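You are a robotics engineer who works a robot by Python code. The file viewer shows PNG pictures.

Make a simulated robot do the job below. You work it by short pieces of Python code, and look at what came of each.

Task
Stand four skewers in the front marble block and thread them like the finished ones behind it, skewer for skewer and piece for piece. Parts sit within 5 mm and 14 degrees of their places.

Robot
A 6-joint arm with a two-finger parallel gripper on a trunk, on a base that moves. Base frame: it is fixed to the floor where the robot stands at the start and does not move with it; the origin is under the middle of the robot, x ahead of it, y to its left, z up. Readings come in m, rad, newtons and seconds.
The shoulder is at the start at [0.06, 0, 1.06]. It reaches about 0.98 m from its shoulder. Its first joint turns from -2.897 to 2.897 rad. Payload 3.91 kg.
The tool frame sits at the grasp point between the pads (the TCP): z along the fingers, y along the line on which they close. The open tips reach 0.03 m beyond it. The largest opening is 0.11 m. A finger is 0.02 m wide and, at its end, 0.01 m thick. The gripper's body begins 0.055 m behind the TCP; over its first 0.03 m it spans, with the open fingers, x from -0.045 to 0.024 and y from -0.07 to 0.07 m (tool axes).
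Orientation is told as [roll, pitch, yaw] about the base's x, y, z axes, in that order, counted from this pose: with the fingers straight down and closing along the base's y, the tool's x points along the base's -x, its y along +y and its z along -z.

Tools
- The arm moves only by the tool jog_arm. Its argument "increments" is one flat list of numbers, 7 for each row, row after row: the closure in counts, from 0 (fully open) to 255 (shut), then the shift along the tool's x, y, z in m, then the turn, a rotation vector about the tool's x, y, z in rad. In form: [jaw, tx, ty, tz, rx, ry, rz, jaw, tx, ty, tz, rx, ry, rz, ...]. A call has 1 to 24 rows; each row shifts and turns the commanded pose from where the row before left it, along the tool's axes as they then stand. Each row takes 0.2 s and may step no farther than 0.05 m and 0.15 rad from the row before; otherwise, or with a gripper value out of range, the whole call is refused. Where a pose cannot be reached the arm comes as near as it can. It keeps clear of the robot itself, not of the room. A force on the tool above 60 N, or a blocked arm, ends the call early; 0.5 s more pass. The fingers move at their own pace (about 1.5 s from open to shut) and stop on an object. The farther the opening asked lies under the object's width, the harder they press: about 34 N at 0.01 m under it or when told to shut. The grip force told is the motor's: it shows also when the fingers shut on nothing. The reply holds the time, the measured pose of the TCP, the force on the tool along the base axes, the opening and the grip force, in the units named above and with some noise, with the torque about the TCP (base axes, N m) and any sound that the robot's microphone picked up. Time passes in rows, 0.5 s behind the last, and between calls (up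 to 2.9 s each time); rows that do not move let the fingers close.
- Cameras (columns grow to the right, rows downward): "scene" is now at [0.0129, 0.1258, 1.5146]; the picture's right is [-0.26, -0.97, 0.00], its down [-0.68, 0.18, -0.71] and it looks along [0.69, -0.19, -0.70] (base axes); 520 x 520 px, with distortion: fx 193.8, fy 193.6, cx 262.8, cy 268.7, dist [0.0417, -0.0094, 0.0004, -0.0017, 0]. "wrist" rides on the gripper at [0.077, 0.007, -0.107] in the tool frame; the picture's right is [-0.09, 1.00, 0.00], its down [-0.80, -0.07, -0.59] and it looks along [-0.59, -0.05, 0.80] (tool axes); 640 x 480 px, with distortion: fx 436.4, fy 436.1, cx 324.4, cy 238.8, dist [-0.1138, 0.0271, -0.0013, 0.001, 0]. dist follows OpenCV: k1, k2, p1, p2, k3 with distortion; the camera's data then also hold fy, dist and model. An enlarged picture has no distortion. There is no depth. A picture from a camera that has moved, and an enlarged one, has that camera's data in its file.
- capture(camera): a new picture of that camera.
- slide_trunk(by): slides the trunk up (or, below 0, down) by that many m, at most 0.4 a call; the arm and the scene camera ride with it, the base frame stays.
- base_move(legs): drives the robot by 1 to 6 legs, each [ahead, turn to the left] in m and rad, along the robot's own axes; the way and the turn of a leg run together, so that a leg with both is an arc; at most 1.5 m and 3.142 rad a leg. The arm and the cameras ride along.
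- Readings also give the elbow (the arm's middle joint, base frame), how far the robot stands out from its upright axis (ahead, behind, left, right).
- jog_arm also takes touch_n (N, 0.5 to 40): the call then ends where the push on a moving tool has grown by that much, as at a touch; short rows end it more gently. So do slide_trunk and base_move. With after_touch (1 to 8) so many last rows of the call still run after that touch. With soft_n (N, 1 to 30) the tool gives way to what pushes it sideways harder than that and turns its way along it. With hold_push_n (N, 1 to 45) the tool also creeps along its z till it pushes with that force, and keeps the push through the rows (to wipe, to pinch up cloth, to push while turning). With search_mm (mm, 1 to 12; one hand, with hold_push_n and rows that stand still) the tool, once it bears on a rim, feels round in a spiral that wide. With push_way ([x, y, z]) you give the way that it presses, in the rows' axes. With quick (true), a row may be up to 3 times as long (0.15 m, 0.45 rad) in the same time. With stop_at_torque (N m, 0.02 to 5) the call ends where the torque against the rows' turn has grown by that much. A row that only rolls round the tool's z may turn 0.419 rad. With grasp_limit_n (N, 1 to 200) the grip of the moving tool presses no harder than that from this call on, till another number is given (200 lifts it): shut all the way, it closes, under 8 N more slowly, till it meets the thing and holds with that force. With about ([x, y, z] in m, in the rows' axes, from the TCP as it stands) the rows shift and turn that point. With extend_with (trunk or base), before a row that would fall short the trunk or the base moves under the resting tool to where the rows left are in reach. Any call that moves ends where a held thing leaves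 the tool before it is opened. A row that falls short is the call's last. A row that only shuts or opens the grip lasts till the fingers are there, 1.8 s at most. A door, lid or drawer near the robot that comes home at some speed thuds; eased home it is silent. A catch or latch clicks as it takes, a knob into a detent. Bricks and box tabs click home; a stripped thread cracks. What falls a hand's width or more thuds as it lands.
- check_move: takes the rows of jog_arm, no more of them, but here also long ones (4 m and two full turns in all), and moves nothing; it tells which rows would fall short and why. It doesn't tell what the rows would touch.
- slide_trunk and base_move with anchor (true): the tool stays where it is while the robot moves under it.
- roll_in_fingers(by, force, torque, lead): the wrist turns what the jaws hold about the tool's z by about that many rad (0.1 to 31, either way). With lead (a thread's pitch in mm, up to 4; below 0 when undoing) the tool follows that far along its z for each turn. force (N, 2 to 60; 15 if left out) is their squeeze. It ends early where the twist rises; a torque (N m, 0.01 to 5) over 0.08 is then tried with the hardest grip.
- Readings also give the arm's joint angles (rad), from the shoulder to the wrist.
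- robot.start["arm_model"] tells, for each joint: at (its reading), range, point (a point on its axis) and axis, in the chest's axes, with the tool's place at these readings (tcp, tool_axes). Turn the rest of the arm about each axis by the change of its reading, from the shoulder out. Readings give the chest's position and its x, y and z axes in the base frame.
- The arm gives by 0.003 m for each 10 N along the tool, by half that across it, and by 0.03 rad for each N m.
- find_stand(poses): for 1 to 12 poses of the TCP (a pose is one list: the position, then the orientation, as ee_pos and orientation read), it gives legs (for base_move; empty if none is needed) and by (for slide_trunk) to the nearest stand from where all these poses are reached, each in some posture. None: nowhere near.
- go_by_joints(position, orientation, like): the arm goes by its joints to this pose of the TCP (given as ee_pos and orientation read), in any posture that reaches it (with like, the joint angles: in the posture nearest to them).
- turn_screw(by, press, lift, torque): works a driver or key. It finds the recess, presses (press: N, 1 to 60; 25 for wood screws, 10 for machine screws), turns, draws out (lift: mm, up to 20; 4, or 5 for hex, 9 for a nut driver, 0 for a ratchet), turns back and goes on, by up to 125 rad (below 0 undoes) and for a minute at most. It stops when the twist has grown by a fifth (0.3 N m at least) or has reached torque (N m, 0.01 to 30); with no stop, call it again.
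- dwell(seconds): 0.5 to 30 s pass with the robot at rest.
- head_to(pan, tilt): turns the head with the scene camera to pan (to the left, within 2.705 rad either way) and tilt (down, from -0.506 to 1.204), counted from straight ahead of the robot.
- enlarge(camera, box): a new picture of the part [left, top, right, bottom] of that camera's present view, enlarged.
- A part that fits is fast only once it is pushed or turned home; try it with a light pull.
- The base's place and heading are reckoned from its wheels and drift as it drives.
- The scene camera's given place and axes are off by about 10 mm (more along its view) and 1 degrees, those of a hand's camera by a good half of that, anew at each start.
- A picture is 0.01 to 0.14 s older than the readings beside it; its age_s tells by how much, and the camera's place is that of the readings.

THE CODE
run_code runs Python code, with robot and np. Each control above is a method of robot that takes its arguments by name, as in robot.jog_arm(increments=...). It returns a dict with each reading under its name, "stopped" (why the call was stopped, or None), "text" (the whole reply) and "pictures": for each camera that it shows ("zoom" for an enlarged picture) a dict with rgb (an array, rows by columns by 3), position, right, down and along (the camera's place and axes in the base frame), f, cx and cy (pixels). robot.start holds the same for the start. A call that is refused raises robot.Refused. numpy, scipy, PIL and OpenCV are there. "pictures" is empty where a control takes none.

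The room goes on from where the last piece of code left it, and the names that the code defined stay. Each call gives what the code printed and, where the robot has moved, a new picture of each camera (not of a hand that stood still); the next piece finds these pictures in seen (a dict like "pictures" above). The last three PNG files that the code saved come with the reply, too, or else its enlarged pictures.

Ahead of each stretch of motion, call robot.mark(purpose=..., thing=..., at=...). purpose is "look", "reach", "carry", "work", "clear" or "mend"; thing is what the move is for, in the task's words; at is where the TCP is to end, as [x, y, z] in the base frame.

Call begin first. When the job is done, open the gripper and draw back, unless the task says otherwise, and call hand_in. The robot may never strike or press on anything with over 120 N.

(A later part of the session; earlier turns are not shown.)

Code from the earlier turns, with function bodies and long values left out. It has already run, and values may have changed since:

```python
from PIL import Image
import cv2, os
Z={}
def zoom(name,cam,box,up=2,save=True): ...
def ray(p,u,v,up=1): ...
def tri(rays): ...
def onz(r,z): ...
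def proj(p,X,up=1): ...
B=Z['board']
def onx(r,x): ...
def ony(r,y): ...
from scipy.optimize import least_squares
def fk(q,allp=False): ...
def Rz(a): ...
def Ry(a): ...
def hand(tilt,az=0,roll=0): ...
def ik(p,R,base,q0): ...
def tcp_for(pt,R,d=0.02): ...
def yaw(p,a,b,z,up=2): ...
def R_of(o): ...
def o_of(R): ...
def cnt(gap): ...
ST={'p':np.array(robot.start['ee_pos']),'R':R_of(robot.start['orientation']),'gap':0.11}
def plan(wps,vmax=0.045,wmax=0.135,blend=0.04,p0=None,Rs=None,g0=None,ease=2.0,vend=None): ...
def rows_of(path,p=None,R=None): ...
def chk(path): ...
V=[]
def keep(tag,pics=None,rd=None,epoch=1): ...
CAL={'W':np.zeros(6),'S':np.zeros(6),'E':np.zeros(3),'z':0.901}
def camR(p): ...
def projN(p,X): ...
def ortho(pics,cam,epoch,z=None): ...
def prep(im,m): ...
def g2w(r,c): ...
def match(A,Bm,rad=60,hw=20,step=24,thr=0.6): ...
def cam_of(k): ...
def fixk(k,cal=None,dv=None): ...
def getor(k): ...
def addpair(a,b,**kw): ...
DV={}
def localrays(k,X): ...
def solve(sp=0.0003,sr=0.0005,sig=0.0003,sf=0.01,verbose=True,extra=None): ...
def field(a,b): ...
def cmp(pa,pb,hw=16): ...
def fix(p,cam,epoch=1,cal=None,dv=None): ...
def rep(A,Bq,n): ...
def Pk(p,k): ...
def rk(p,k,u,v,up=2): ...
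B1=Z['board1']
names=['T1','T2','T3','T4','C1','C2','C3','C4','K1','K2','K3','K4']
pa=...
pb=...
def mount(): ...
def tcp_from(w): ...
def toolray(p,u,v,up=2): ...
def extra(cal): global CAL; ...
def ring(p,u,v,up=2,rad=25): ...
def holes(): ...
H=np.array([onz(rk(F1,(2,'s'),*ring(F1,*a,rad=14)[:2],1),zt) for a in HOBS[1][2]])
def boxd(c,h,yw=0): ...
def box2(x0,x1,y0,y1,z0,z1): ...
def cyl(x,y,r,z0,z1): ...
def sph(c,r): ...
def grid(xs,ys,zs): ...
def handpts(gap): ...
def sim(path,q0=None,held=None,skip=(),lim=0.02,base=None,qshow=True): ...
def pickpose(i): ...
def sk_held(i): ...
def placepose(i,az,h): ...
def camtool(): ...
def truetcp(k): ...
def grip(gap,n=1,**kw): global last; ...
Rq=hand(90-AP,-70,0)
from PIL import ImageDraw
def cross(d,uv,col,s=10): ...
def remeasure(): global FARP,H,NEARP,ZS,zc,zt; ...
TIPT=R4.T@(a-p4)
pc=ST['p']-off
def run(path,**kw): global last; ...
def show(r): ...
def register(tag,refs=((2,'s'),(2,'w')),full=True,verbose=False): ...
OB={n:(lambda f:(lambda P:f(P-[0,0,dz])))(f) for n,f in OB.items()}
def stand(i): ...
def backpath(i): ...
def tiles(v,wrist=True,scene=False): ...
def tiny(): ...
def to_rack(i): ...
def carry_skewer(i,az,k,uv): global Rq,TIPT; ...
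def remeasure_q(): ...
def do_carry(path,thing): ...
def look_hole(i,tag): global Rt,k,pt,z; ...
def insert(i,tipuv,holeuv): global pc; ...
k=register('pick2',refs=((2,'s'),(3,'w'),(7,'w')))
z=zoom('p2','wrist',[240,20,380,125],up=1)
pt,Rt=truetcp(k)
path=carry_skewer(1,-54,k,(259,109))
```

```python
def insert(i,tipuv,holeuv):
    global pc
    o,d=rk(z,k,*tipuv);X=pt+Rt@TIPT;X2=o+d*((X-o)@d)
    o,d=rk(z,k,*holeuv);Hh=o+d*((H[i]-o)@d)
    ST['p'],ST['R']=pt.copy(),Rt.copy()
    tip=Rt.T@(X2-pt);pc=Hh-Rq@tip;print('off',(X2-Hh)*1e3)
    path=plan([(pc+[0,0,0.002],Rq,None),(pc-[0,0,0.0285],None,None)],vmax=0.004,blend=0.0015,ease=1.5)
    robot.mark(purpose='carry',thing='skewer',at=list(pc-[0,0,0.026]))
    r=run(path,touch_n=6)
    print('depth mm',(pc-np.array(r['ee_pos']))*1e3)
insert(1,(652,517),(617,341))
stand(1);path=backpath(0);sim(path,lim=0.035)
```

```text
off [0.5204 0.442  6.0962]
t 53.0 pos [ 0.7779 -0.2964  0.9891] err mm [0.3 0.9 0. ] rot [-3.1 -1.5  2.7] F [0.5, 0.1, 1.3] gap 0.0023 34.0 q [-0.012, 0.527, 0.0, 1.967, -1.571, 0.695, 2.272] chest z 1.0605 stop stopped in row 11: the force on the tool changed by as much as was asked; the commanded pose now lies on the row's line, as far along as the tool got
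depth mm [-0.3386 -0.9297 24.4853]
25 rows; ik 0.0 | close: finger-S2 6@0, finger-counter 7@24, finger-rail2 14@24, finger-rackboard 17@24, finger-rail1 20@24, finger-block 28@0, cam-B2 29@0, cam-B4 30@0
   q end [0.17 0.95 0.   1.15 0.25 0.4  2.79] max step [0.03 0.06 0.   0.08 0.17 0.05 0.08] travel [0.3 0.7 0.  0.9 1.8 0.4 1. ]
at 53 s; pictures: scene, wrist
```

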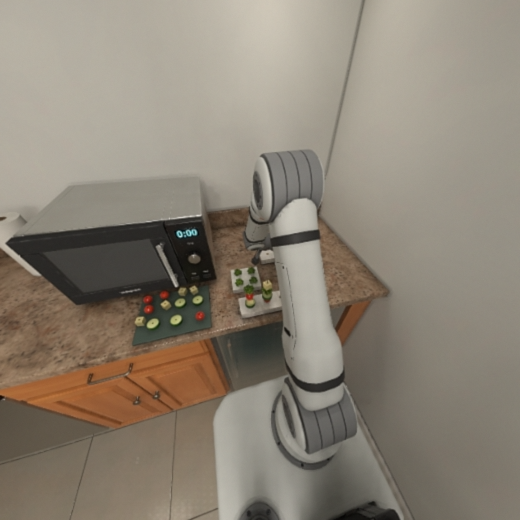

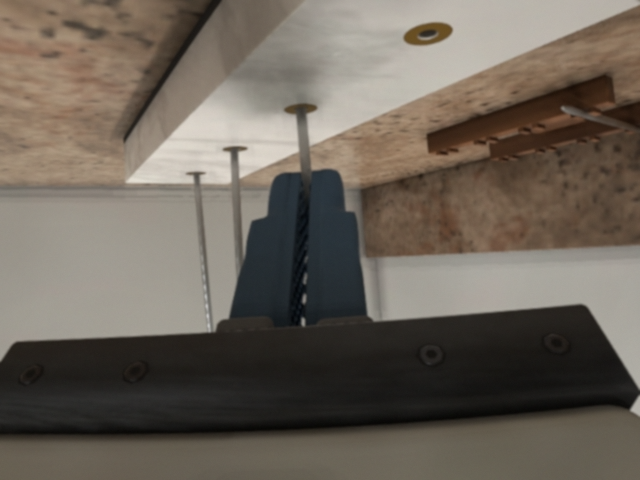

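```python
r=to_rack(0)
```

```text
t 53.7 pos [ 0.7775 -0.2986  0.9895] err mm [-0.1 -1.3  0.4] rot [-3.1 -1.5  2.7] F [0.0, 0.1, 0.1] gap 0.0183 0.0 q [-0.01, 0.527, 0.0, 1.967, -1.573, 0.695, 2.274] chest z 1.0605 stop None
    ['mean force: [0.34, -0.1, 0.53]']
t 59.8 pos [ 0.994  -0.2939  0.9465] err mm [-1.2  0.2 -0.7] rot [-5.4  1.3  8. ] F [-0.1, 0.3, 0.8] gap 0.0183 0.1 q [0.171, 0.948, 0.0, 1.155, 0.243, 0.394, 2.787] chest z 1.0605 stop None
at 60 s; pictures: scene, wrist
```

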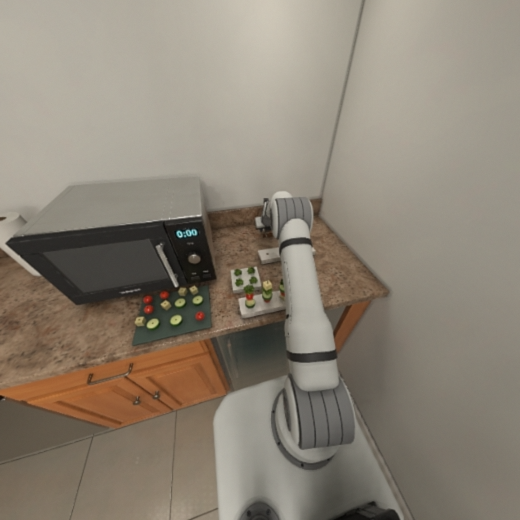

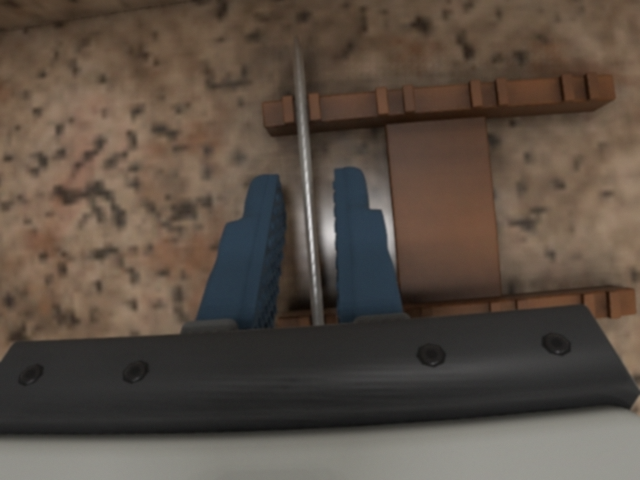

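```python
k=register('pick1',refs=((2,'s'),(3,'w'),(9,'w')));remeasure_q()
z=zoom('p1','wrist',[240,20,380,125],up=1)
pt,Rt=truetcp(k);print('far tip in tool',Rt.T@(FARP[0]-pt),'px',proj(Pk(z,k),FARP[0]))
zoom('s4','scene',[245,205,315,275],up=2)
```

```text
(11, 'w') (2, 's') 23 [-0.78 -1.93] [0.08 0.07]
(11, 'w') (3, 'w') 25 [-1.09 -0.  ] [0.04 0.08]
(11, 'w') (9, 'w') 43 [-0.46 -0.82] [0.13 0.28]
{'W': array([ 6.44, -2.11, -3.55, -2.02, -4.76, 11.08]), 'S': array([ 8.19,  8.92, -1.86,  2.59,  1.17,  4.14]), 'E': array([ 1.48, -2.08,  5.38]), 'z': np.float64(909.72), 'fw': np.float64(0.63), 'fs': np.float64(0.42)} 
sd [0.17 0.38 0.4  0.41 0.45 0.43 0.62 0.5  1.3  0.64 0.73 0.69 0.55 0.56 0.63 0.45 0.56 1.11]
(11, 'w') dv [ 0.98  0.85  0.26  0.33 -0.84  0.98] true-cmd [-0.84 -0.29 -0.1 ] [-8.1  2.1  7.4]
p1 4.32 times; it has an f, cx and cy of its own 1883.5 384.9 974.7 (480, 640, 3)
far tip in tool [0.048  0.0007 0.0608] px [269.0573  83.3055]
s4 7.44 times; it has an f, cx and cy of its own 1442.4 132.1 472.8 (520, 520, 3)
at 60 s; pictures: p1.png, s4.png
```

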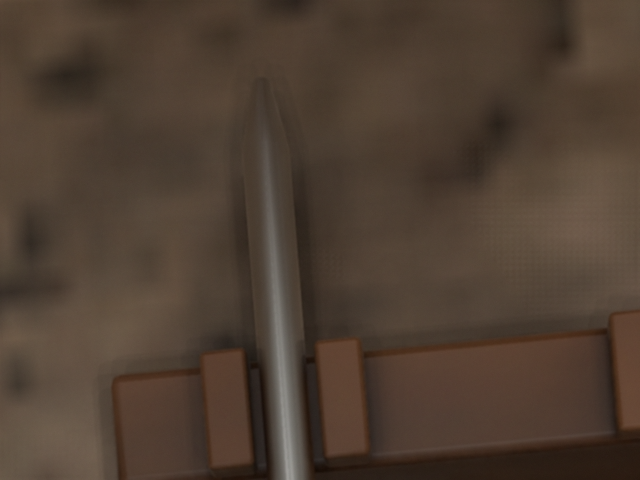

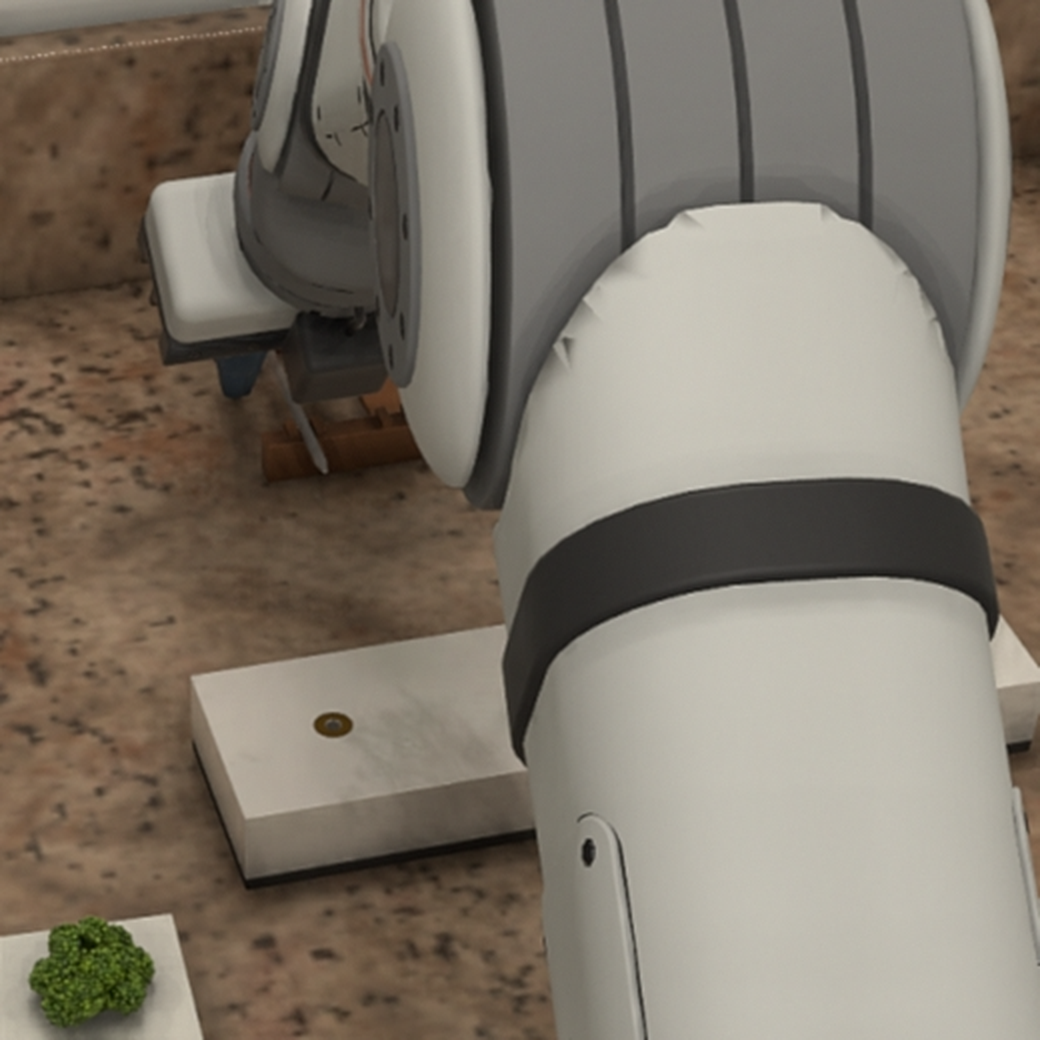

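```python
path=carry_skewer(0,-44,k,(260,78))
r=do_carry(path,'skewer')
```

```text
TIPT [0.0484 0.     0.0616]
25 rows; ik 0.0 | close: held-block 5@24, held-rail1 9@0, held-rail2 9@0, finger-counter 18@0, finger-rail2 19@0, held-splash 24@0, finger-rail1 27@0, held-counter 27@0, finger-rackboard 29@0
   q end [-0.09  0.43  0.    2.01 -1.58  0.64  2.19] max step [0.02 0.04 0.   0.05 0.1  0.05 0.08] travel [0.3 0.6 0.  0.9 1.8 0.2 0.9] 
t 60.5 pos [ 0.996  -0.2934  0.9469] err mm [ 0.8  0.7 -0.3] rot [-5.4  1.3  8. ] F [0.1, -0.2, 0.5] gap 0.0023 34.3 q [0.171, 0.946, 0.0, 1.154, 0.243, 0.396, 2.789] chest z 1.0605 stop None
    ['mean force: [-0.03, 0.06, 0.11]']
t 66.3 pos [ 0.7767 -0.2391  1.0225] err mm [0.4 0.1 0.6] rot [-0.2  2.4  4.6] F [0.2, 0.0, -0.2] gap 0.0023 34.2 q [-0.096, 0.429, 0.0, 2.018, -1.578, 0.635, 2.19] chest z 1.0604 stop None
at 66 s; pictures: scene, wrist
```

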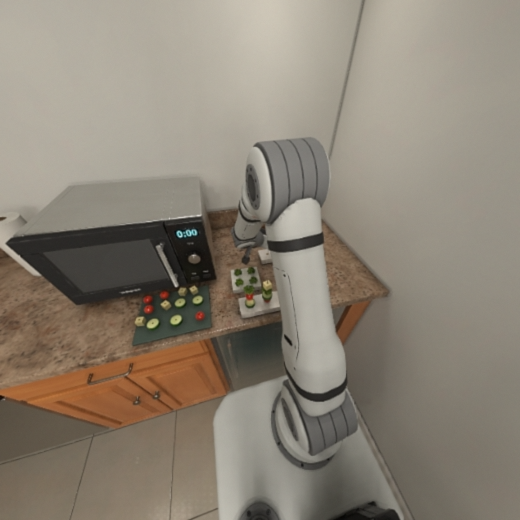

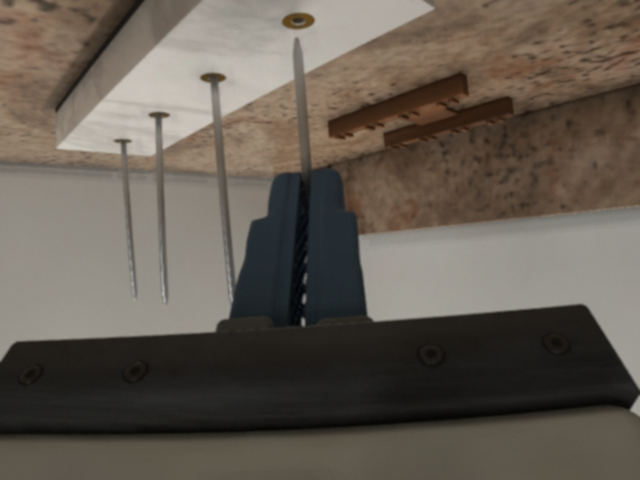

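```python
look_hole(0,'hover1')
sim([(ST['p']-[0,0,0.034],ST['R'],0.003)],lim=0.04)
```

```text
(12, 'w') (2, 's') 141 [ 0.46 -1.42] [0.27 0.33]
(12, 'w') (2, 'w') 88 [ 0.18 -2.87] [0.48 0.32]
(12, 'w') (5, 'w') 74 [-2.77  2.78] [0.41 0.3 ]
{'W': array([ 6.45, -1.92, -3.55, -1.68, -4.62, 10.88]), 'S': array([ 8.48,  8.94, -1.65,  2.68,  1.  ,  4.02]), 'E': array([ 1.55, -2.19,  5.29]), 'z': np.float64(909.83), 'fw': np.float64(0.7), 'fs': np.float64(0.54)} 
sd [0.17 0.37 0.39 0.38 0.44 0.39 0.6  0.49 1.28 0.63 0.72 0.68 0.54 0.55 0.63 0.44 0.52 1.08]
(12, 'w') dv [0.05 0.5  0.59 0.51 1.99 0.39] true-cmd [-0.75 -0.77 -0.46] [-2.3  1.1  5.1]
hover1 5.41 times; it has an f, cx and cy of its own 2360.6 486.1 1340.3 (480, 640, 3)
[678.0753 263.7518] [659.819  429.4848] offset mm [-0.6968 -0.7574  5.4643]
1 rows; ik 0.0 | close: finger-block 21@0, cam-B4 22@0, cam-B2 24@0, cam-B3 25@0, cam-B1 25@0, stalk-B4 33@0, stalk-B3 35@0, stalk-B1 36@0, stalk-B2 36@0
   q end [-0.09  0.5   0.    2.03 -1.68  0.64  2.33] max step [0.   0.07 0.   0.01 0.1  0.01 0.14] travel [0.  0.1 0.  0.  0.1 0.  0.1]
at 66 s; pictures: hover1.png
```

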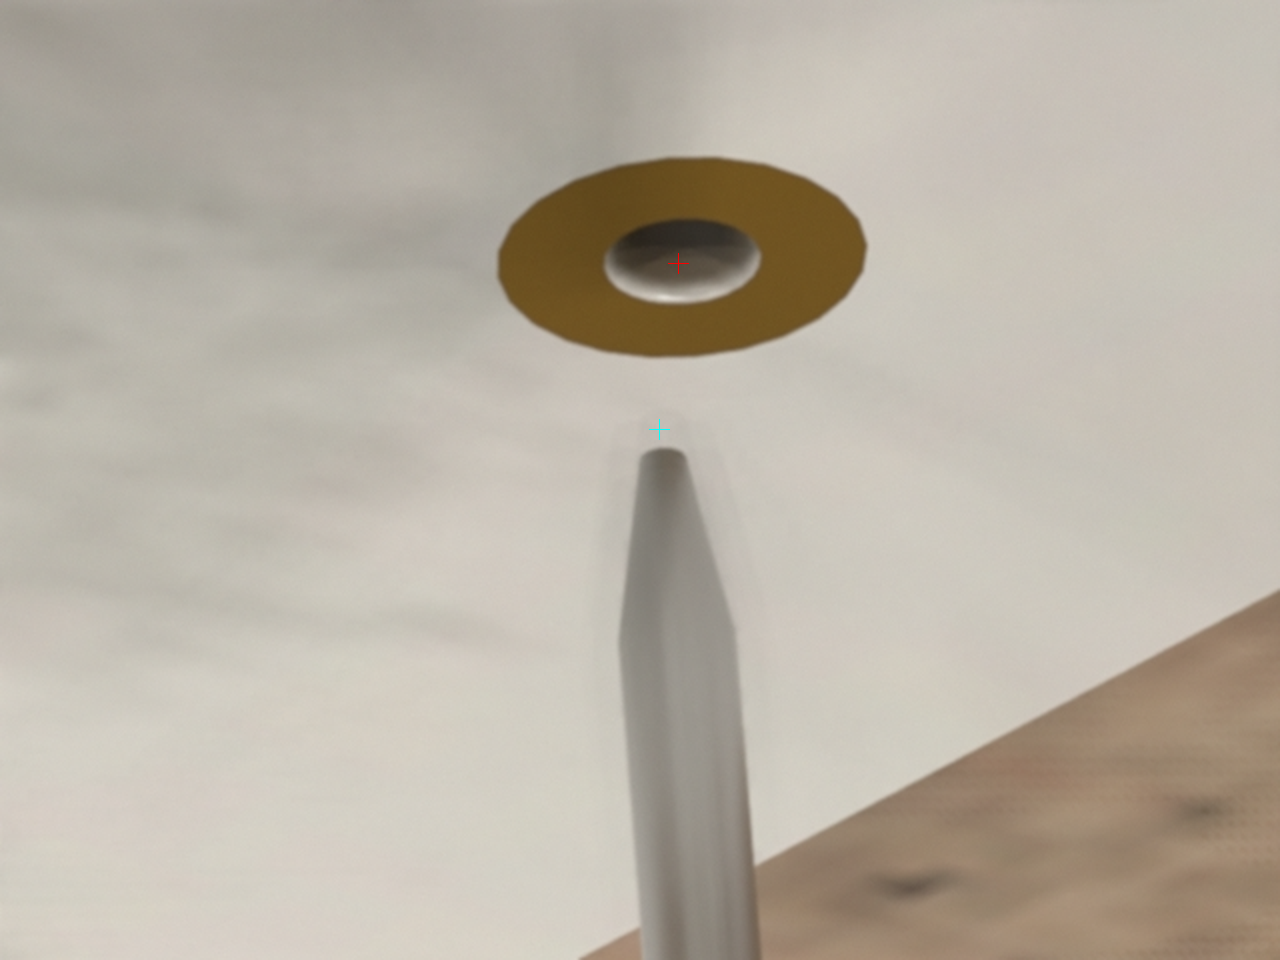

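```python
K12=k;zz=zoom('tipsA','wrist',[110,230,270,350],up=2)
z=Z['hover1']
insert(0,(663,450),(682,259))
stand(0)
```

```text
tipsA 3.81 times; it has an f, cx and cy of its own 1661.7 847.5 36.8 (480, 640, 3)
off [-0.5352 -1.0748  6.132 ]
t 69.0 pos [ 0.7754 -0.2382  0.9915] err mm [-0.7  0.8  0. ] rot [ 0.8 -0.   6.7] F [0.4, -0.1, 0.9] gap 0.0023 34.2 q [-0.098, 0.485, 0.0, 2.035, -1.676, 0.641, 2.316] chest z 1.0604 stop stopped in row 11: the force on the tool changed by as much as was asked; the commanded pose now lies on the row's line, as far along as the tool got
depth mm [ 0.688  -0.765  23.8194]
at 69 s; pictures: scene, wrist, tipsA.png
```

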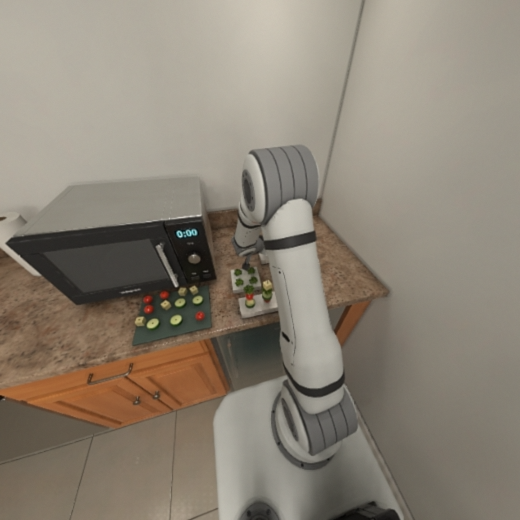

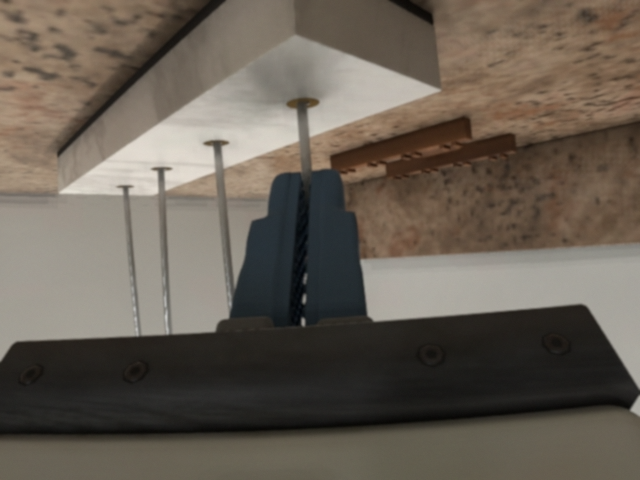

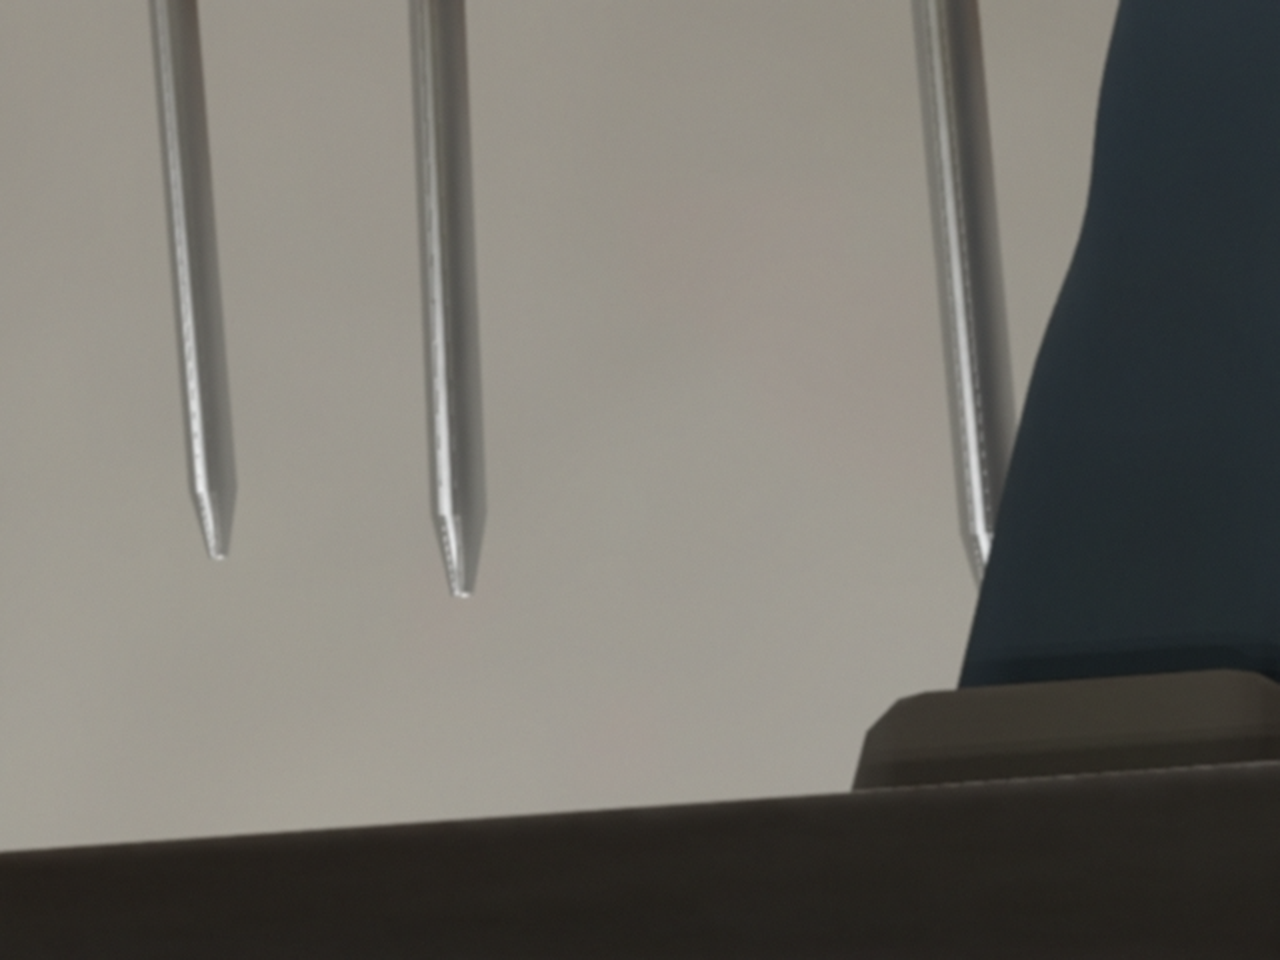

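```python
remeasure()
PC={n:tri([rk(B,(0,'s'),*a),rk(B1,(2,'s'),*b)])[0] for n,a,b in zip(names,pa,pb)}
for t in 'TCK': print(t,[PC[n][2].round(4) for n in names if n[0]==t])
cb=tri([rk(B,(0,'s'),215,625),rk(B1,(2,'s'),192,773)]);print('cube bottom',cb,tri([rk(B,(0,'s'),431,478),rk(B1,(2,'s'),438,602)]),tri([rk(B,(0,'s'),616,337),rk(B1,(2,'s'),649,437)]))
ZB=0.9195;HT={'T':0.0245,'C':0.021,'K':0.015};WD={'T':0.027,'C':0.021,'K':0.035};CY={'C1':-9,'C2':40.5,'C3':-18.6,'C4':29}
def setpieces():
    for n,t in PC.items():
        if n in OB: OB[n]=sph([t[0],t[1],ZB+.013],0.0138) if n[0]=='T' else cyl(t[0],t[1],0.018,0.9,ZB+.0155) if n[0]=='K' else boxd([t[0],t[1],ZB+.0105],[.0105]*3,np.radians(CY[n]))
setpieces();OB['board']=box2(0.505,0.695,0.022,0.27,0.9,ZB)
def gpose(n,tilt,az,clr=0.002,fwd=0.0):
    """finger's low corner clr above the board; the piece's axis crosses the pad"""
    R=hand(tilt,az);a=np.radians(tilt);hz=np.array([np.cos(np.radians(az)),np.sin(np.radians(az)),0])
    corner=np.array([PC[n][0],PC[n][1],ZB+clr])+hz*fwd
    return corner-R@[0.01,0,0.03],R
def clear(p,R,g,skip=(),ob=None):
    best=(9,'')
    for k_,(a,r) in handpts(g).items():
        a=a@R.T+p
        for o,f in (OB if ob is None else ob).items():
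            if o in skip or (k_=='finger' and o in('board','counter','block','tray')): continue
            d=f(a).min()-r
            if d<best[0]: best=(d,k_+'-'+o)
    return best
order=['K1','C1','T4','T3','K2','C2','C4','T2','K3','T1','C3','K4'];gone=[]
for n in order:
    gone.append(n);g=WD[n[0]]+0.011
    azs=[CY[n],CY[n]-90 if CY[n]>0 else CY[n]+90] if n[0]=='C' else [-15,0,15,30,45]
    print(n,PC[n],[(t,az,*(lambda b:(round(b[0]*1e3),b[1]))(clear(*gpose(n,t,az),g,gone))) for t in ((40,45,50) if n[0]=='C' else (42,)) for az in azs])
```

```text
H [[ 0.7897 -0.2523  0.94  ]
 [ 0.7885 -0.314   0.94  ]
 [ 0.7873 -0.3757  0.94  ]
 [ 0.7861 -0.4374  0.94  ]] 
far [[ 1.0695 -0.2968  0.9287]
 [ 1.069  -0.3303  0.9284]
 [ 1.0684 -0.3641  0.9281]
 [ 1.0682 -0.3981  0.9271]] near [ 0.9355 -0.2933  0.928 ] ZS 0.9282874054708316 zc 0.9098251973954182
T [np.float64(0.9437), np.float64(0.9444), np.float64(0.9442), np.float64(0.9443)]
C [np.float64(0.9412), np.float64(0.9404), np.float64(0.9405), np.float64(0.9404)]
K [np.float64(0.9344), np.float64(0.9343), np.float64(0.935), np.float64(0.9345)]
cube bottom (array([0.5703, 0.2383, 0.9196]), [8.043502763646095e-05, 8.043502763655171e-05]) (array([0.6121, 0.1734, 0.9207]), [0.0002582978204362683, 0.00025829782043640333]) (array([0.6624, 0.1116, 0.9187]), [0.0001895347256997221, 0.0001895347256997305])
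K1 [0.5603 0.2066 0.9344] [(42, -15, 0, 'finger-C1'), (42, 0, -3, 'finger-C1'), (42, 15, 2, 'finger-C1'), (42, 30, 8, 'finger-C1'), (42, 45, 15, 'finger-C1')]
C1 [0.5812 0.2465 0.9412] [(40, -9, 15, 'finger-T3'), (40, 81, 2, 'finger-T3'), (45, -9, 17, 'finger-T3'), (45, 81, 2, 'finger-T3'), (50, -9, 18, 'finger-T3'), (50, 81, 1, 'cam-T4')]
T4 [0.5465 0.0594 0.9443] [(42, -15, 24, 'finger-K2'), (42, 0, 29, 'finger-K2'), (42, 15, 26, 'finger-K2'), (42, 30, 27, 'finger-K2'), (42, 45, 25, 'finger-K4')]
T3 [0.623  0.2263 0.9442] [(42, -15, 8, 'finger-C2'), (42, 0, 10, 'finger-C2'), (42, 15, 8, 'finger-C2'), (42, 30, 2, 'finger-C2'), (42, 45, 6, 'finger-C2')]
K2 [0.5538 0.1356 0.9343] [(42, -15, 36, 'finger-C2'), (42, 0, 37, 'finger-K3'), (42, 15, 30, 'finger-K3'), (42, 30, 22, 'finger-K3'), (42, 45, 16, 'finger-K3')]
C2 [0.6264 0.1724 0.9404] [(40, 40.5, 5, 'finger-K3'), (40, -49.5, 2, 'finger-K3'), (45, 40.5, 4, 'finger-K3'), (45, -49.5, 4, 'finger-K3'), (50, 40.5, 3, 'finger-K3'), (50, -49.5, 5, 'finger-K3')]
C4 [0.6698 0.0767 0.9404] [(40, 29, 0, 'finger-C3'), (40, -61, -7, 'conn-handle'), (45, 29, 1, 'finger-C3'), (45, -61, -6, 'finger-handle'), (50, 29, 2, 'finger-C3'), (50, -61, -7, 'conn-handle')]
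T2 [0.6752 0.1808 0.9444] [(42, -15, 5, 'finger-T1'), (42, 0, 10, 'finger-T1'), (42, 15, 3, 'conn-handle'), (42, 30, -5, 'body-handle'), (42, 45, -6, 'conn-hpost')]
K3 [0.622  0.1242 0.935 ] [(42, -15, 8, 'finger-K4'), (42, 0, 9, 'finger-K4'), (42, 15, 5, 'finger-K4'), (42, 30, 6, 'finger-K4'), (42, 45, 5, 'finger-C3')]
T1 [0.6689 0.2351 0.9437] [(42, -15, 21, 'finger-mw'), (42, 0, 28, 'finger-mw'), (42, 15, 21, 'finger-mw'), (42, 30, 16, 'finger-mw'), (42, 45, 1, 'body-handle')]
C3 [0.6739 0.1169 0.9405] [(40, -18.6, 0, 'conn-handle'), (40, 71.4, -20, 'body-mw'), (45, -18.6, 3, 'finger-handle'), (45, 71.4, -17, 'body-mw'), (50, -18.6, 7, 'finger-handle'), (50, 71.4, -15, 'body-mw')]
K4 [0.6176 0.0642 0.9345] [(42, -15, 48, 'cam-board'), (42, 0, 51, 'cam-counter'), (42, 15, 50, 'cam-board'), (42, 30, 48, 'body-F0'), (42, 45, 22, 'wrist-F0')]
at 69 s; pictures: none, as the robot has not moved
```

```python
TILT=42
pg,Rg=gpose('K1',TILT,38);hov=pg-Rg[:,2]*0.03+[0,0,0.025]
p,R=ST['p'],ST['R'];hz=R[:,2]*[1,1,0];hz/=np.linalg.norm(hz)
DZ=0.13
path=plan([(p-hz*0.032+[0,0,0.025],R,0.018),((0.70,-0.17,1.13),hand(46,-28),0.025),((0.565,-0.03,1.145),hand(TILT,5),0.04),(hov+[0,0,DZ],Rg,0.046)],blend=[0.02,0.06,0.08],g0=0.018)
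q=sim(path,lim=0.04);chk(path)
BASE2=[0.134,-0.1674,-0.007,1.0605-DZ]
sim([(hov,Rg,0.046),(pg,Rg,0.046)],q0=q,base=BASE2,skip=('K1',),lim=0.03)
```

```text
16 rows; ik 0.0 | close: finger-S1 7@0, finger-block 31@0, cam-B4 32@0, cam-B3 33@0, cam-B1 35@0, cam-B2 37@0
   q end [-0.87 -0.02  0.    2.2  -0.51  0.27  0.64] max step [0.09 0.12 0.   0.06 0.17 0.06 0.23] travel [0.8 0.9 0.  0.5 1.2 0.4 1.7] 
16 rows every row is in reach
2 rows; ik 0.0 | close: finger-board 2@1, finger-counter 12@1, finger-C1 12@1, finger-K2 16@1, finger-C2 25@1
   q end [-0.86  0.1   0.    2.21 -0.87  0.16  1.01] max step [0.01 0.12 0.   0.02 0.36 0.11 0.36] travel [0.  0.1 0.  0.  0.4 0.1 0.4]
at 69 s; pictures: scene, wrist
```

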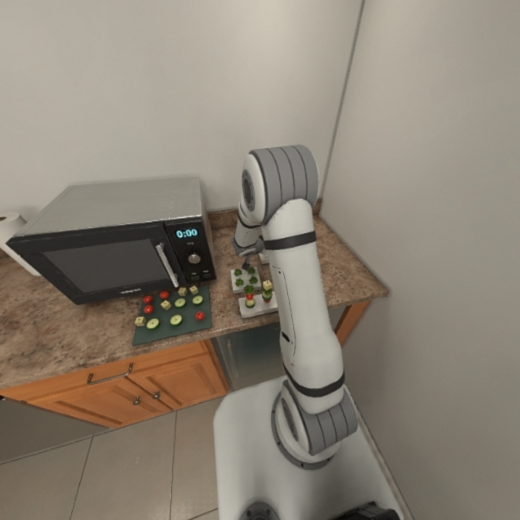

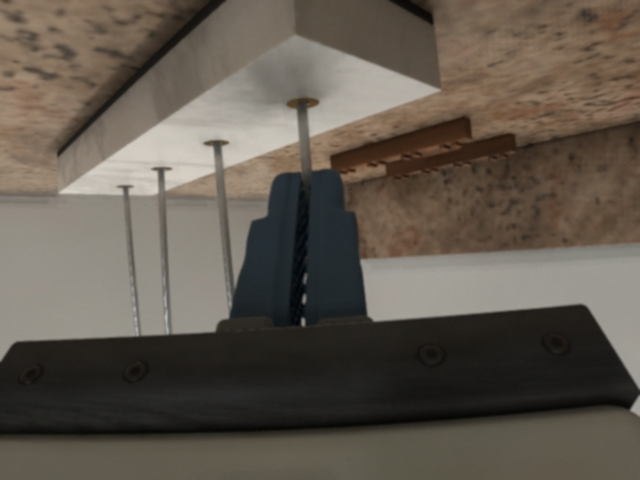

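```python
TILT=39;DZ=0.15
pg,Rg=gpose('K1',TILT,31);hov=pg-Rg[:,2]*0.03+[0,0,0.025]
path=plan([(p-hz*0.032+[0,0,0.025],R,0.018),((0.70,-0.17,1.13),hand(46,-28),0.025),((0.565,-0.03,1.15),hand(TILT,2),0.04),(hov+[0,0,DZ],Rg,0.046)],blend=[0.02,0.06,0.08],g0=0.018)
q=sim(path,lim=0.04)
BASE2=[0.134,-0.1674,-0.007,1.0605-DZ]
sim([(hov,Rg,0.046),(pg,Rg,0.046)],q0=q,base=BASE2,skip=('K1',),lim=0.03)
robot.mark(purpose='clear',thing='skewer',at=list(path[3][0]))
grip(0.018)
robot.mark(purpose='reach',thing='cucumber slice',at=list(pg))
r=run(path)
r=robot.slide_trunk(by=-DZ);last=r;ST['p']=ST['p']-[0,0,DZ];BASE=BASE2;show(r)
```

```text
16 rows; ik 0.0 | close: finger-S1 7@0, finger-block 31@0, cam-B4 32@0, cam-B3 33@0, cam-B1 35@0, cam-B2 37@0
   q end [-0.91 -0.01  0.    2.11 -0.53  0.46  0.78] max step [0.1  0.12 0.   0.05 0.17 0.06 0.23] travel [0.8 0.9 0.  0.5 1.1 0.3 1.5] 
2 rows; ik 0.0 | close: finger-board 2@1, finger-C1 8@1, finger-counter 12@1, finger-K2 16@1, finger-C2 24@1
   q end [-0.89  0.09  0.    2.14 -0.7   0.34  0.94] max step [0.02 0.1  0.   0.03 0.16 0.12 0.16] travel [0.  0.1 0.  0.  0.2 0.1 0.2] 
t 69.8 pos [ 0.7749 -0.2382  0.9905] err mm [-1.2  0.8 -1. ] rot [ 0.8 -0.   6.7] F [-0.8, -0.3, 0.3] gap 0.0185 0.0 q [-0.096, 0.485, 0.0, 2.035, -1.679, 0.641, 2.318] chest z 1.0604 stop None
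    ['mean force: [0.07, -0.03, 0.32]']
t 73.7 pos [0.5347 0.1901 1.1488] err mm [ 0.1 -1.1 -0.6] rot [-5.3 -4.7  0.3] F [0.3, 0.7, 0.7] gap 0.0455 0.1 q [-0.918, -0.01, 0.0, 2.107, -0.553, 0.459, 0.794] chest z 1.0604 stop None
t 76.1 pos [0.5335 0.1917 0.9982] err mm [-1.1  0.5 -1.2] rot [-5.3 -4.7  0.3] F [0.5, -0.4, 0.3] gap 0.0455 0.1 q [-0.918, -0.01, 0.0, 2.107, -0.555, 0.459, 0.798] chest z 0.9111 stop None
at 76 s; pictures: scene, wrist
```

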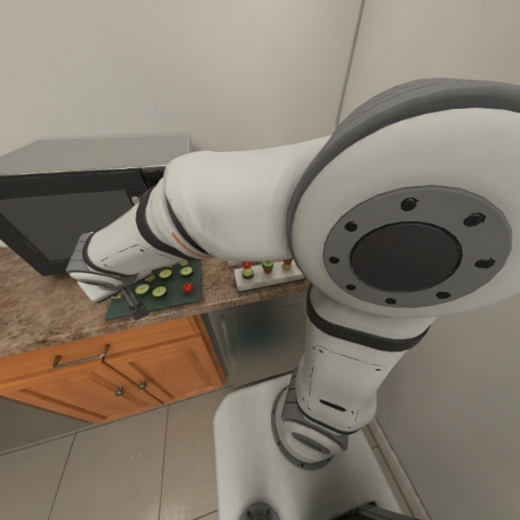

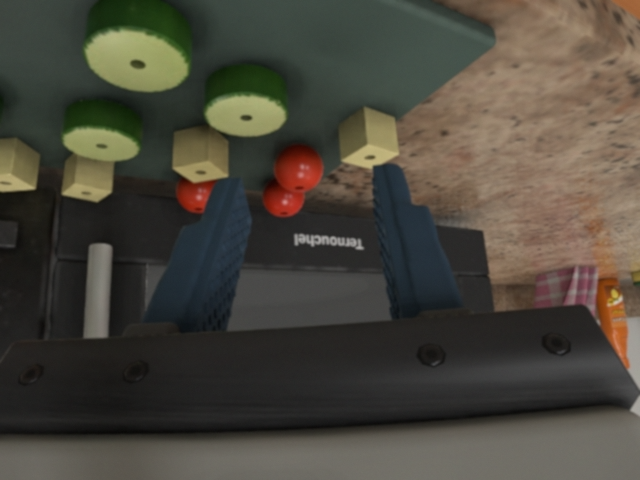

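```python
v=keep('hovK1');tiles(v);k=(len(V)-1,'w')
z=zoom('hb','wrist',[0,0,440,330],up=2,save=False)
def overlay(p,c,pts,name,up=2):
    im=Image.fromarray(p['rgb']);im=im.resize((im.width*up,im.height*up),Image.LANCZOS);d=ImageDraw.Draw(im)
    for n,X in pts.items():
        uv=proj(c,X,up);cross(d,uv,'magenta',8);d.text((uv[0]+8,uv[1]+4),n,fill='cyan')
    im.save(name+'.png')
overlay(z,fix(z,'w'),PC,'hb')
zs=zoom('sb','scene',[95,235,215,355],save=False);overlay(zs,fix(zs,'s'),PC,'sb')
```

```text
hb 1.33 times; it has an f, cx and cy of its own 582.3 477.4 348.7 (480, 640, 3)
sb 4.37 times; it has an f, cx and cy of its own 846.5 718.8 146.7 (520, 520, 3)
at 76 s; pictures: hb.png, sb.png
```

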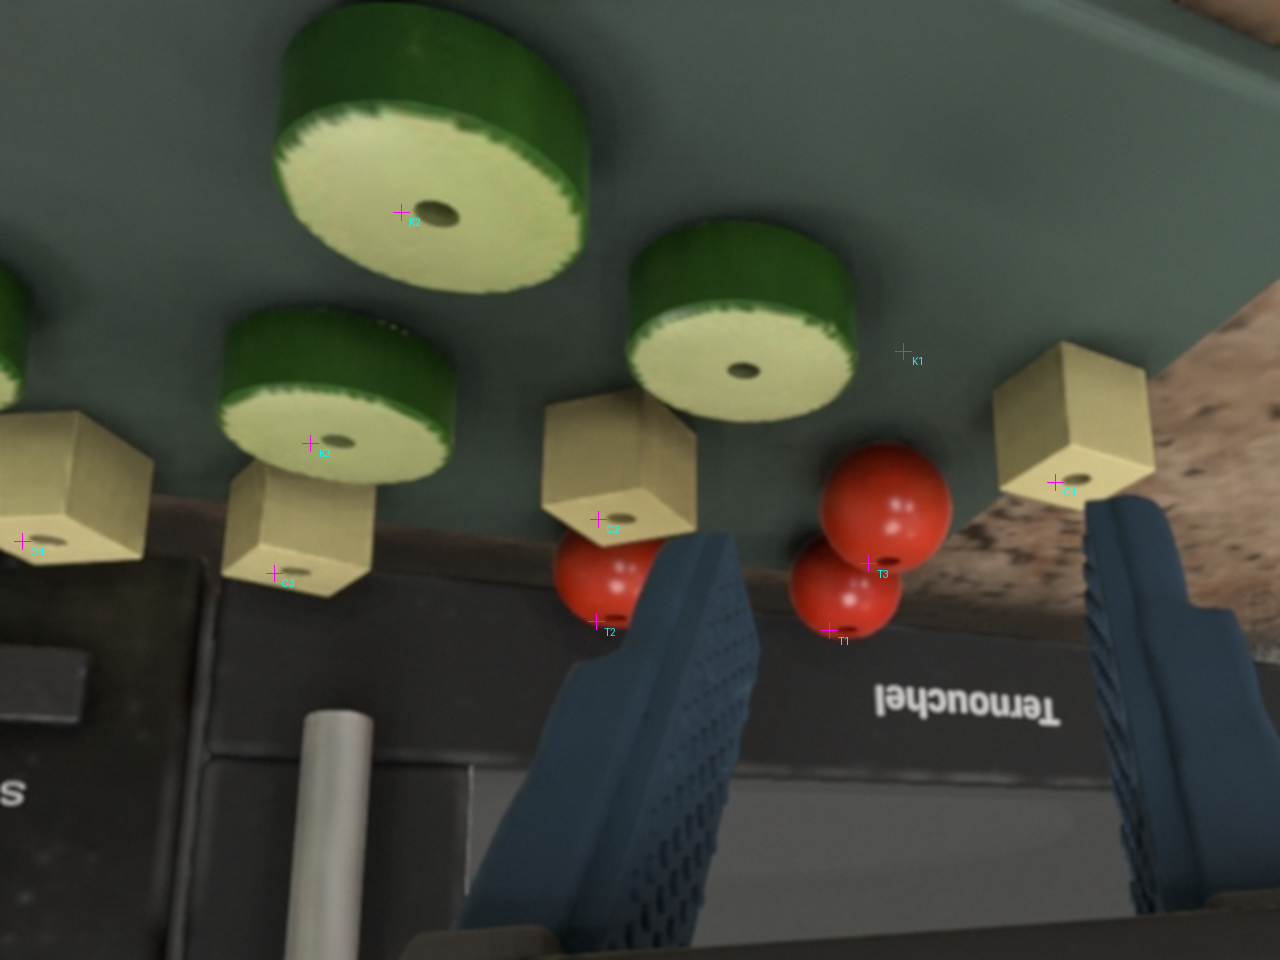

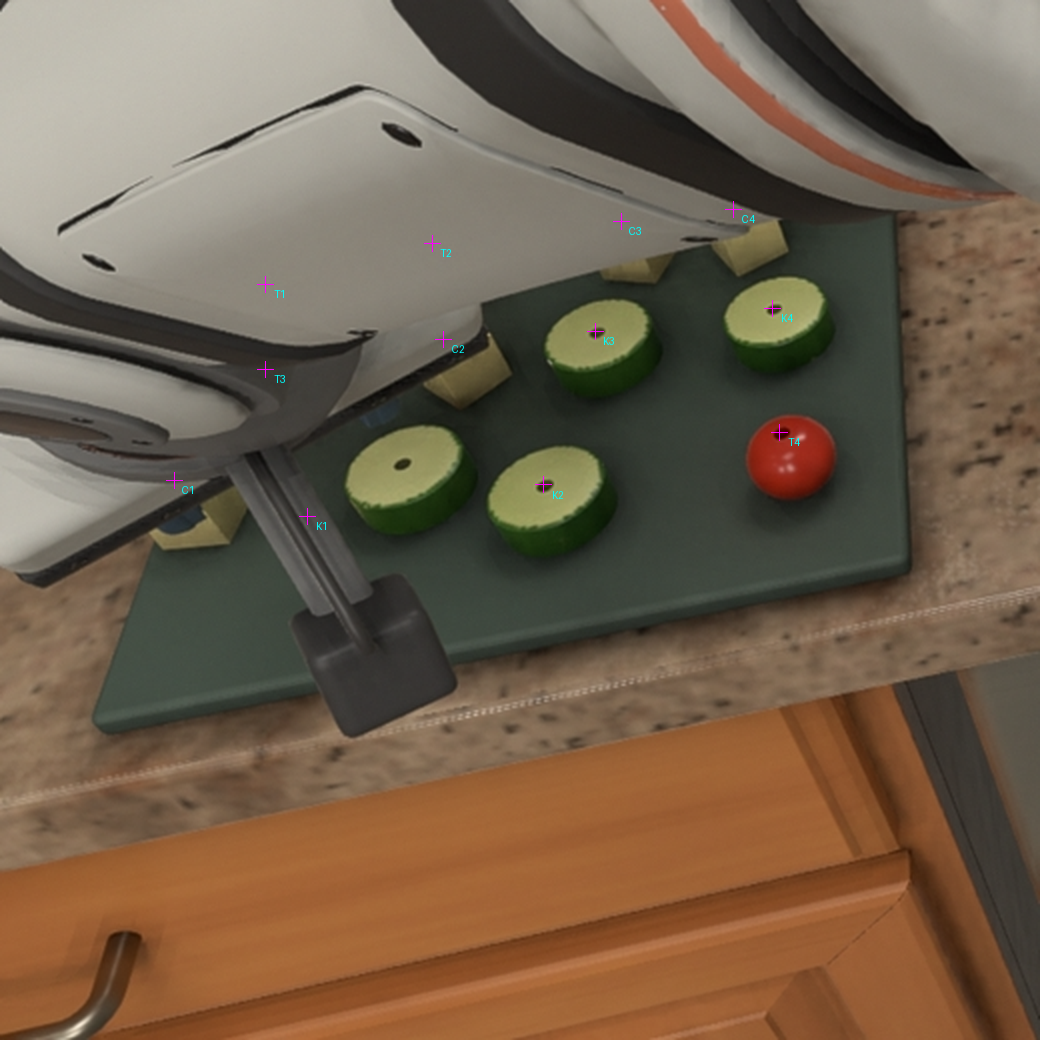

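```python
def blob(p,u,v,rad,up=1,ch=None,frac=0.5):
    """centre of the dark spot nearest to (u,v), index coordinates of the picture"""
    u=(u+.5)/up-.5;v=(v+.5)/up-.5;r0=max(int(round(v-rad)),0);c0=max(int(round(u-rad)),0)
    sub=p['rgb'][r0:r0+2*rad+1,c0:c0+2*rad+1].astype('f4');g=sub[...,0] if ch==0 else sub[...,:2].mean(-1)
    g=cv2.resize(g,None,fx=4,fy=4,interpolation=cv2.INTER_CUBIC);g=cv2.GaussianBlur(g,(0,0),1.5)
    c=np.array([(u-c0+.5)*4-.5,(v-r0+.5)*4-.5]);yy,xx=np.mgrid[:g.shape[0],:g.shape[1]];near=np.hypot(xx-c[0],yy-c[1])<rad*2
    lo=np.percentile(g[near],8);bg=np.percentile(g,70);m=(g<lo+(bg-lo)*(frac+0.1)).astype('u1')
    n,lab,stt,cen=cv2.connectedComponentsWithStats(m);i=1+np.argmin([np.linalg.norm(x-c)+(1e3 if s[4]<30 else 0) for x,s in zip(cen[1:],stt[1:])])
    return (cen[i][0]+.5)/4-.5+c0,(cen[i][1]+.5)/4-.5+r0
OBS={n:[(B,(0,'s'),blob(B,*a,8,2,0)),(B1,(2,'s'),blob(B1,*b,8,2,0))] for n,a,b in zip(names,pa,pb)}
X3={n:tri([rk(p_,k_,*uv,1) for p_,k_,uv in o]) for n,o in OBS.items()}
ZT={t:np.mean([X3[n][0][2] for n in names if n[0]==t]) for t in 'TCK'};print(ZT,{n:(round(X3[n][0][2],4),round(X3[n][1][0]*1e3,2)) for n in names})
PC={n:np.mean([onz(rk(p_,k_,*uv,1),ZT[n[0]]) for p_,k_,uv in o],0) for n,o in OBS.items()}
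def pnp(obs,pic,sp=0.004,sr=0.002,sig=0.0003,k=None):
    """obs: list of (picture, (u,v), X); returns dv"""
    def res(dv):
        out=[]
        for p_,uv,X in obs:
            o,d=ray(fix(p_,pic,1,CAL,dv),*uv);e=(X-o)-d*((X-o)@d);out.append(e/sig)
        return np.r_[np.concatenate(out),dv/([sp]*3+[sr]*3)]
    s=least_squares(res,np.zeros(6),x_scale=1e-3,loss='soft_l1');e=np.linalg.norm(res(s.x)[:-6].reshape(-1,3),axis=1)*sig*1e3
    return s.x,np.round(e,2)
zs=zoom('sb2','scene',[130,255,205,330],save=False)
c=fix(zs,'s');ob=[(zs,blob(zs,*proj(c,PC[n]),9,1,0),PC[n]) for n in ('K2','K3','K4','T4')]
dvs,e=pnp(ob,'s',0.001,0.001);print(dvs*1e3,e)
uv=proj(c,onz(ray(fix(Z['sb'],'s'),402,464,2),ZT['K']));K1s=ray(fix(zs,'s',1,CAL,dvs),*blob(zs,*uv,9,1,0));print('K1 now',onz(K1s,ZT['K']),'was',PC['K1'])
hb=Z['hb'];wobs={'K2':(436,213),'K3':(338,441),'C2':(621,518),'C1':(1076,480),'C3':(296,572),'C4':(47,540),'T3':(888,561),'T1':(847,629),'T2':(616,618)}
ob=[(hb,((a+.5)/2-.5,(b+.5)/2-.5),PC[n]) for n,(a,b) in wobs.items()]
dv,e=pnp(ob,'w');print('dv',dv*1e3,dict(zip(wobs,e)));DV[k]=dv
print('K1 tri',tri([K1s,rk(hb,k,743,371)]))
addpair(k,(2,'s'),rad=20,thr=0.5)
```

```text
{'T': np.float64(0.9440139082851694), 'C': np.float64(0.9407361969494406), 'K': np.float64(0.9350100984299321)} {'T1': (np.float64(0.9439), 0.07), 'T2': (np.float64(0.9438), 0.08), 'T3': (np.float64(0.9442), 0.07), 'T4': (np.float64(0.9441), 0.1), 'C1': (np.float64(0.9408), 0.05), 'C2': (np.float64(0.9408), 0.09), 'C3': (np.float64(0.9407), 0.09), 'C4': (np.float64(0.9406), 0.08), 'K1': (np.float64(0.935), 0.06), 'K2': (np.float64(0.9351), 0.08), 'K3': (np.float64(0.9349), 0.08), 'K4': (np.float64(0.935), 0.1)}
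sb2 6.99 times; it has an f, cx and cy of its own 1354.2 914.6 95.2 (520, 520, 3)
[ 0.1546  0.3039  0.3124  0.1683 -0.2043  0.1192] [0.02 0.02 0.01 0.02]
K1 now [0.5756 0.1813 0.935 ] was [0.5598 0.2064 0.935 ]
dv [ 0.9131 -3.7955  0.5404 -0.1905 -0.4236 -0.5386] {'K2': np.float64(0.07), 'K3': np.float64(0.06), 'C2': np.float64(0.02), 'C1': np.float64(0.25), 'C3': np.float64(0.11), 'C4': np.float64(0.13), 'T3': np.float64(0.04), 'T1': np.float64(0.14), 'T2': np.float64(0.22)}
K1 tri (array([0.5752, 0.1811, 0.9354]), [2.1732400961898698e-05, 2.1732400962075623e-05])
(13, 'w') (2, 's') 2 [-1.1   3.66] [0.42 0.55]
at 76 s; pictures: 141_zoom.png
```

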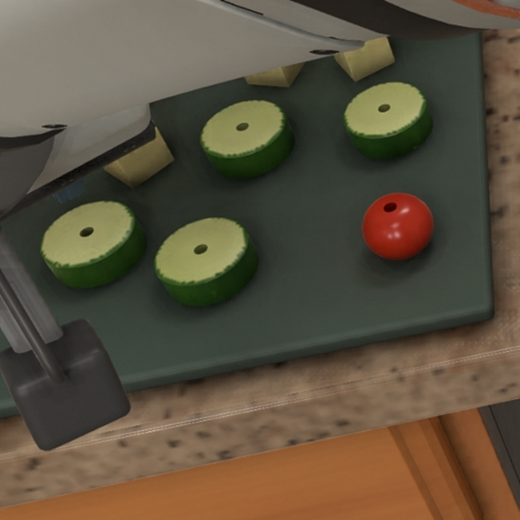

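```python
PC['K1']=onz(K1s,ZT['K']);ZB=0.9197;setpieces()
pt,Rt=truetcp(k);OFFB=pt-ST['p'];print('offset',OFFB*1e3)
ST['p'],ST['R']=pt.copy(),Rt.copy()
print([(az,*(lambda b:(round(b[0]*1e3),b[1]))(clear(*gpose('K1',TILT,az),0.046,['K1']))) for az in (10,15,20,25,31,36)])
pg,Rg=gpose('K1',TILT,26,clr=0.0025)
path=plan([(pg-Rg[:,2]*0.012+[0,0,0.012],Rg,0.046),(pg,Rg,0.046)],vmax=0.018,blend=0.012)
sim(path,lim=0.012)
robot.mark(purpose='reach',thing='cucumber slice',at=list(pg-OFFB))
r=run(path)
```

```text
offset [ 0.0629 -3.3082 -0.2136]
[(10, 2, 'finger-K2'), (15, 4, 'finger-K2'), (20, 7, 'finger-K2'), (25, 8, 'finger-K2'), (31, 11, 'finger-K2'), (36, 9, 'finger-C2')]
6 rows; ik 0.0 | close: finger-board 3@5, finger-K1 5@5, finger-K2 9@5
   q end [-0.85  0.08  0.    2.15 -0.74  0.36  1.02] max step [0.02 0.03 0.   0.01 0.05 0.02 0.06] travel [0.1 0.1 0.  0.  0.2 0.1 0.2] 
t 77.7 pos [0.5654 0.1797 0.9513] err mm [-0.2  3.3 -0.5] rot [-2.9  6.   0.2] F [0.5, -0.3, -0.3] gap 0.0455 0.1 q [-0.86, 0.086, 0.0, 2.142, -0.738, 0.368, 1.021] chest z 0.9111 stop None
at 78 s; pictures: scene, wrist
```

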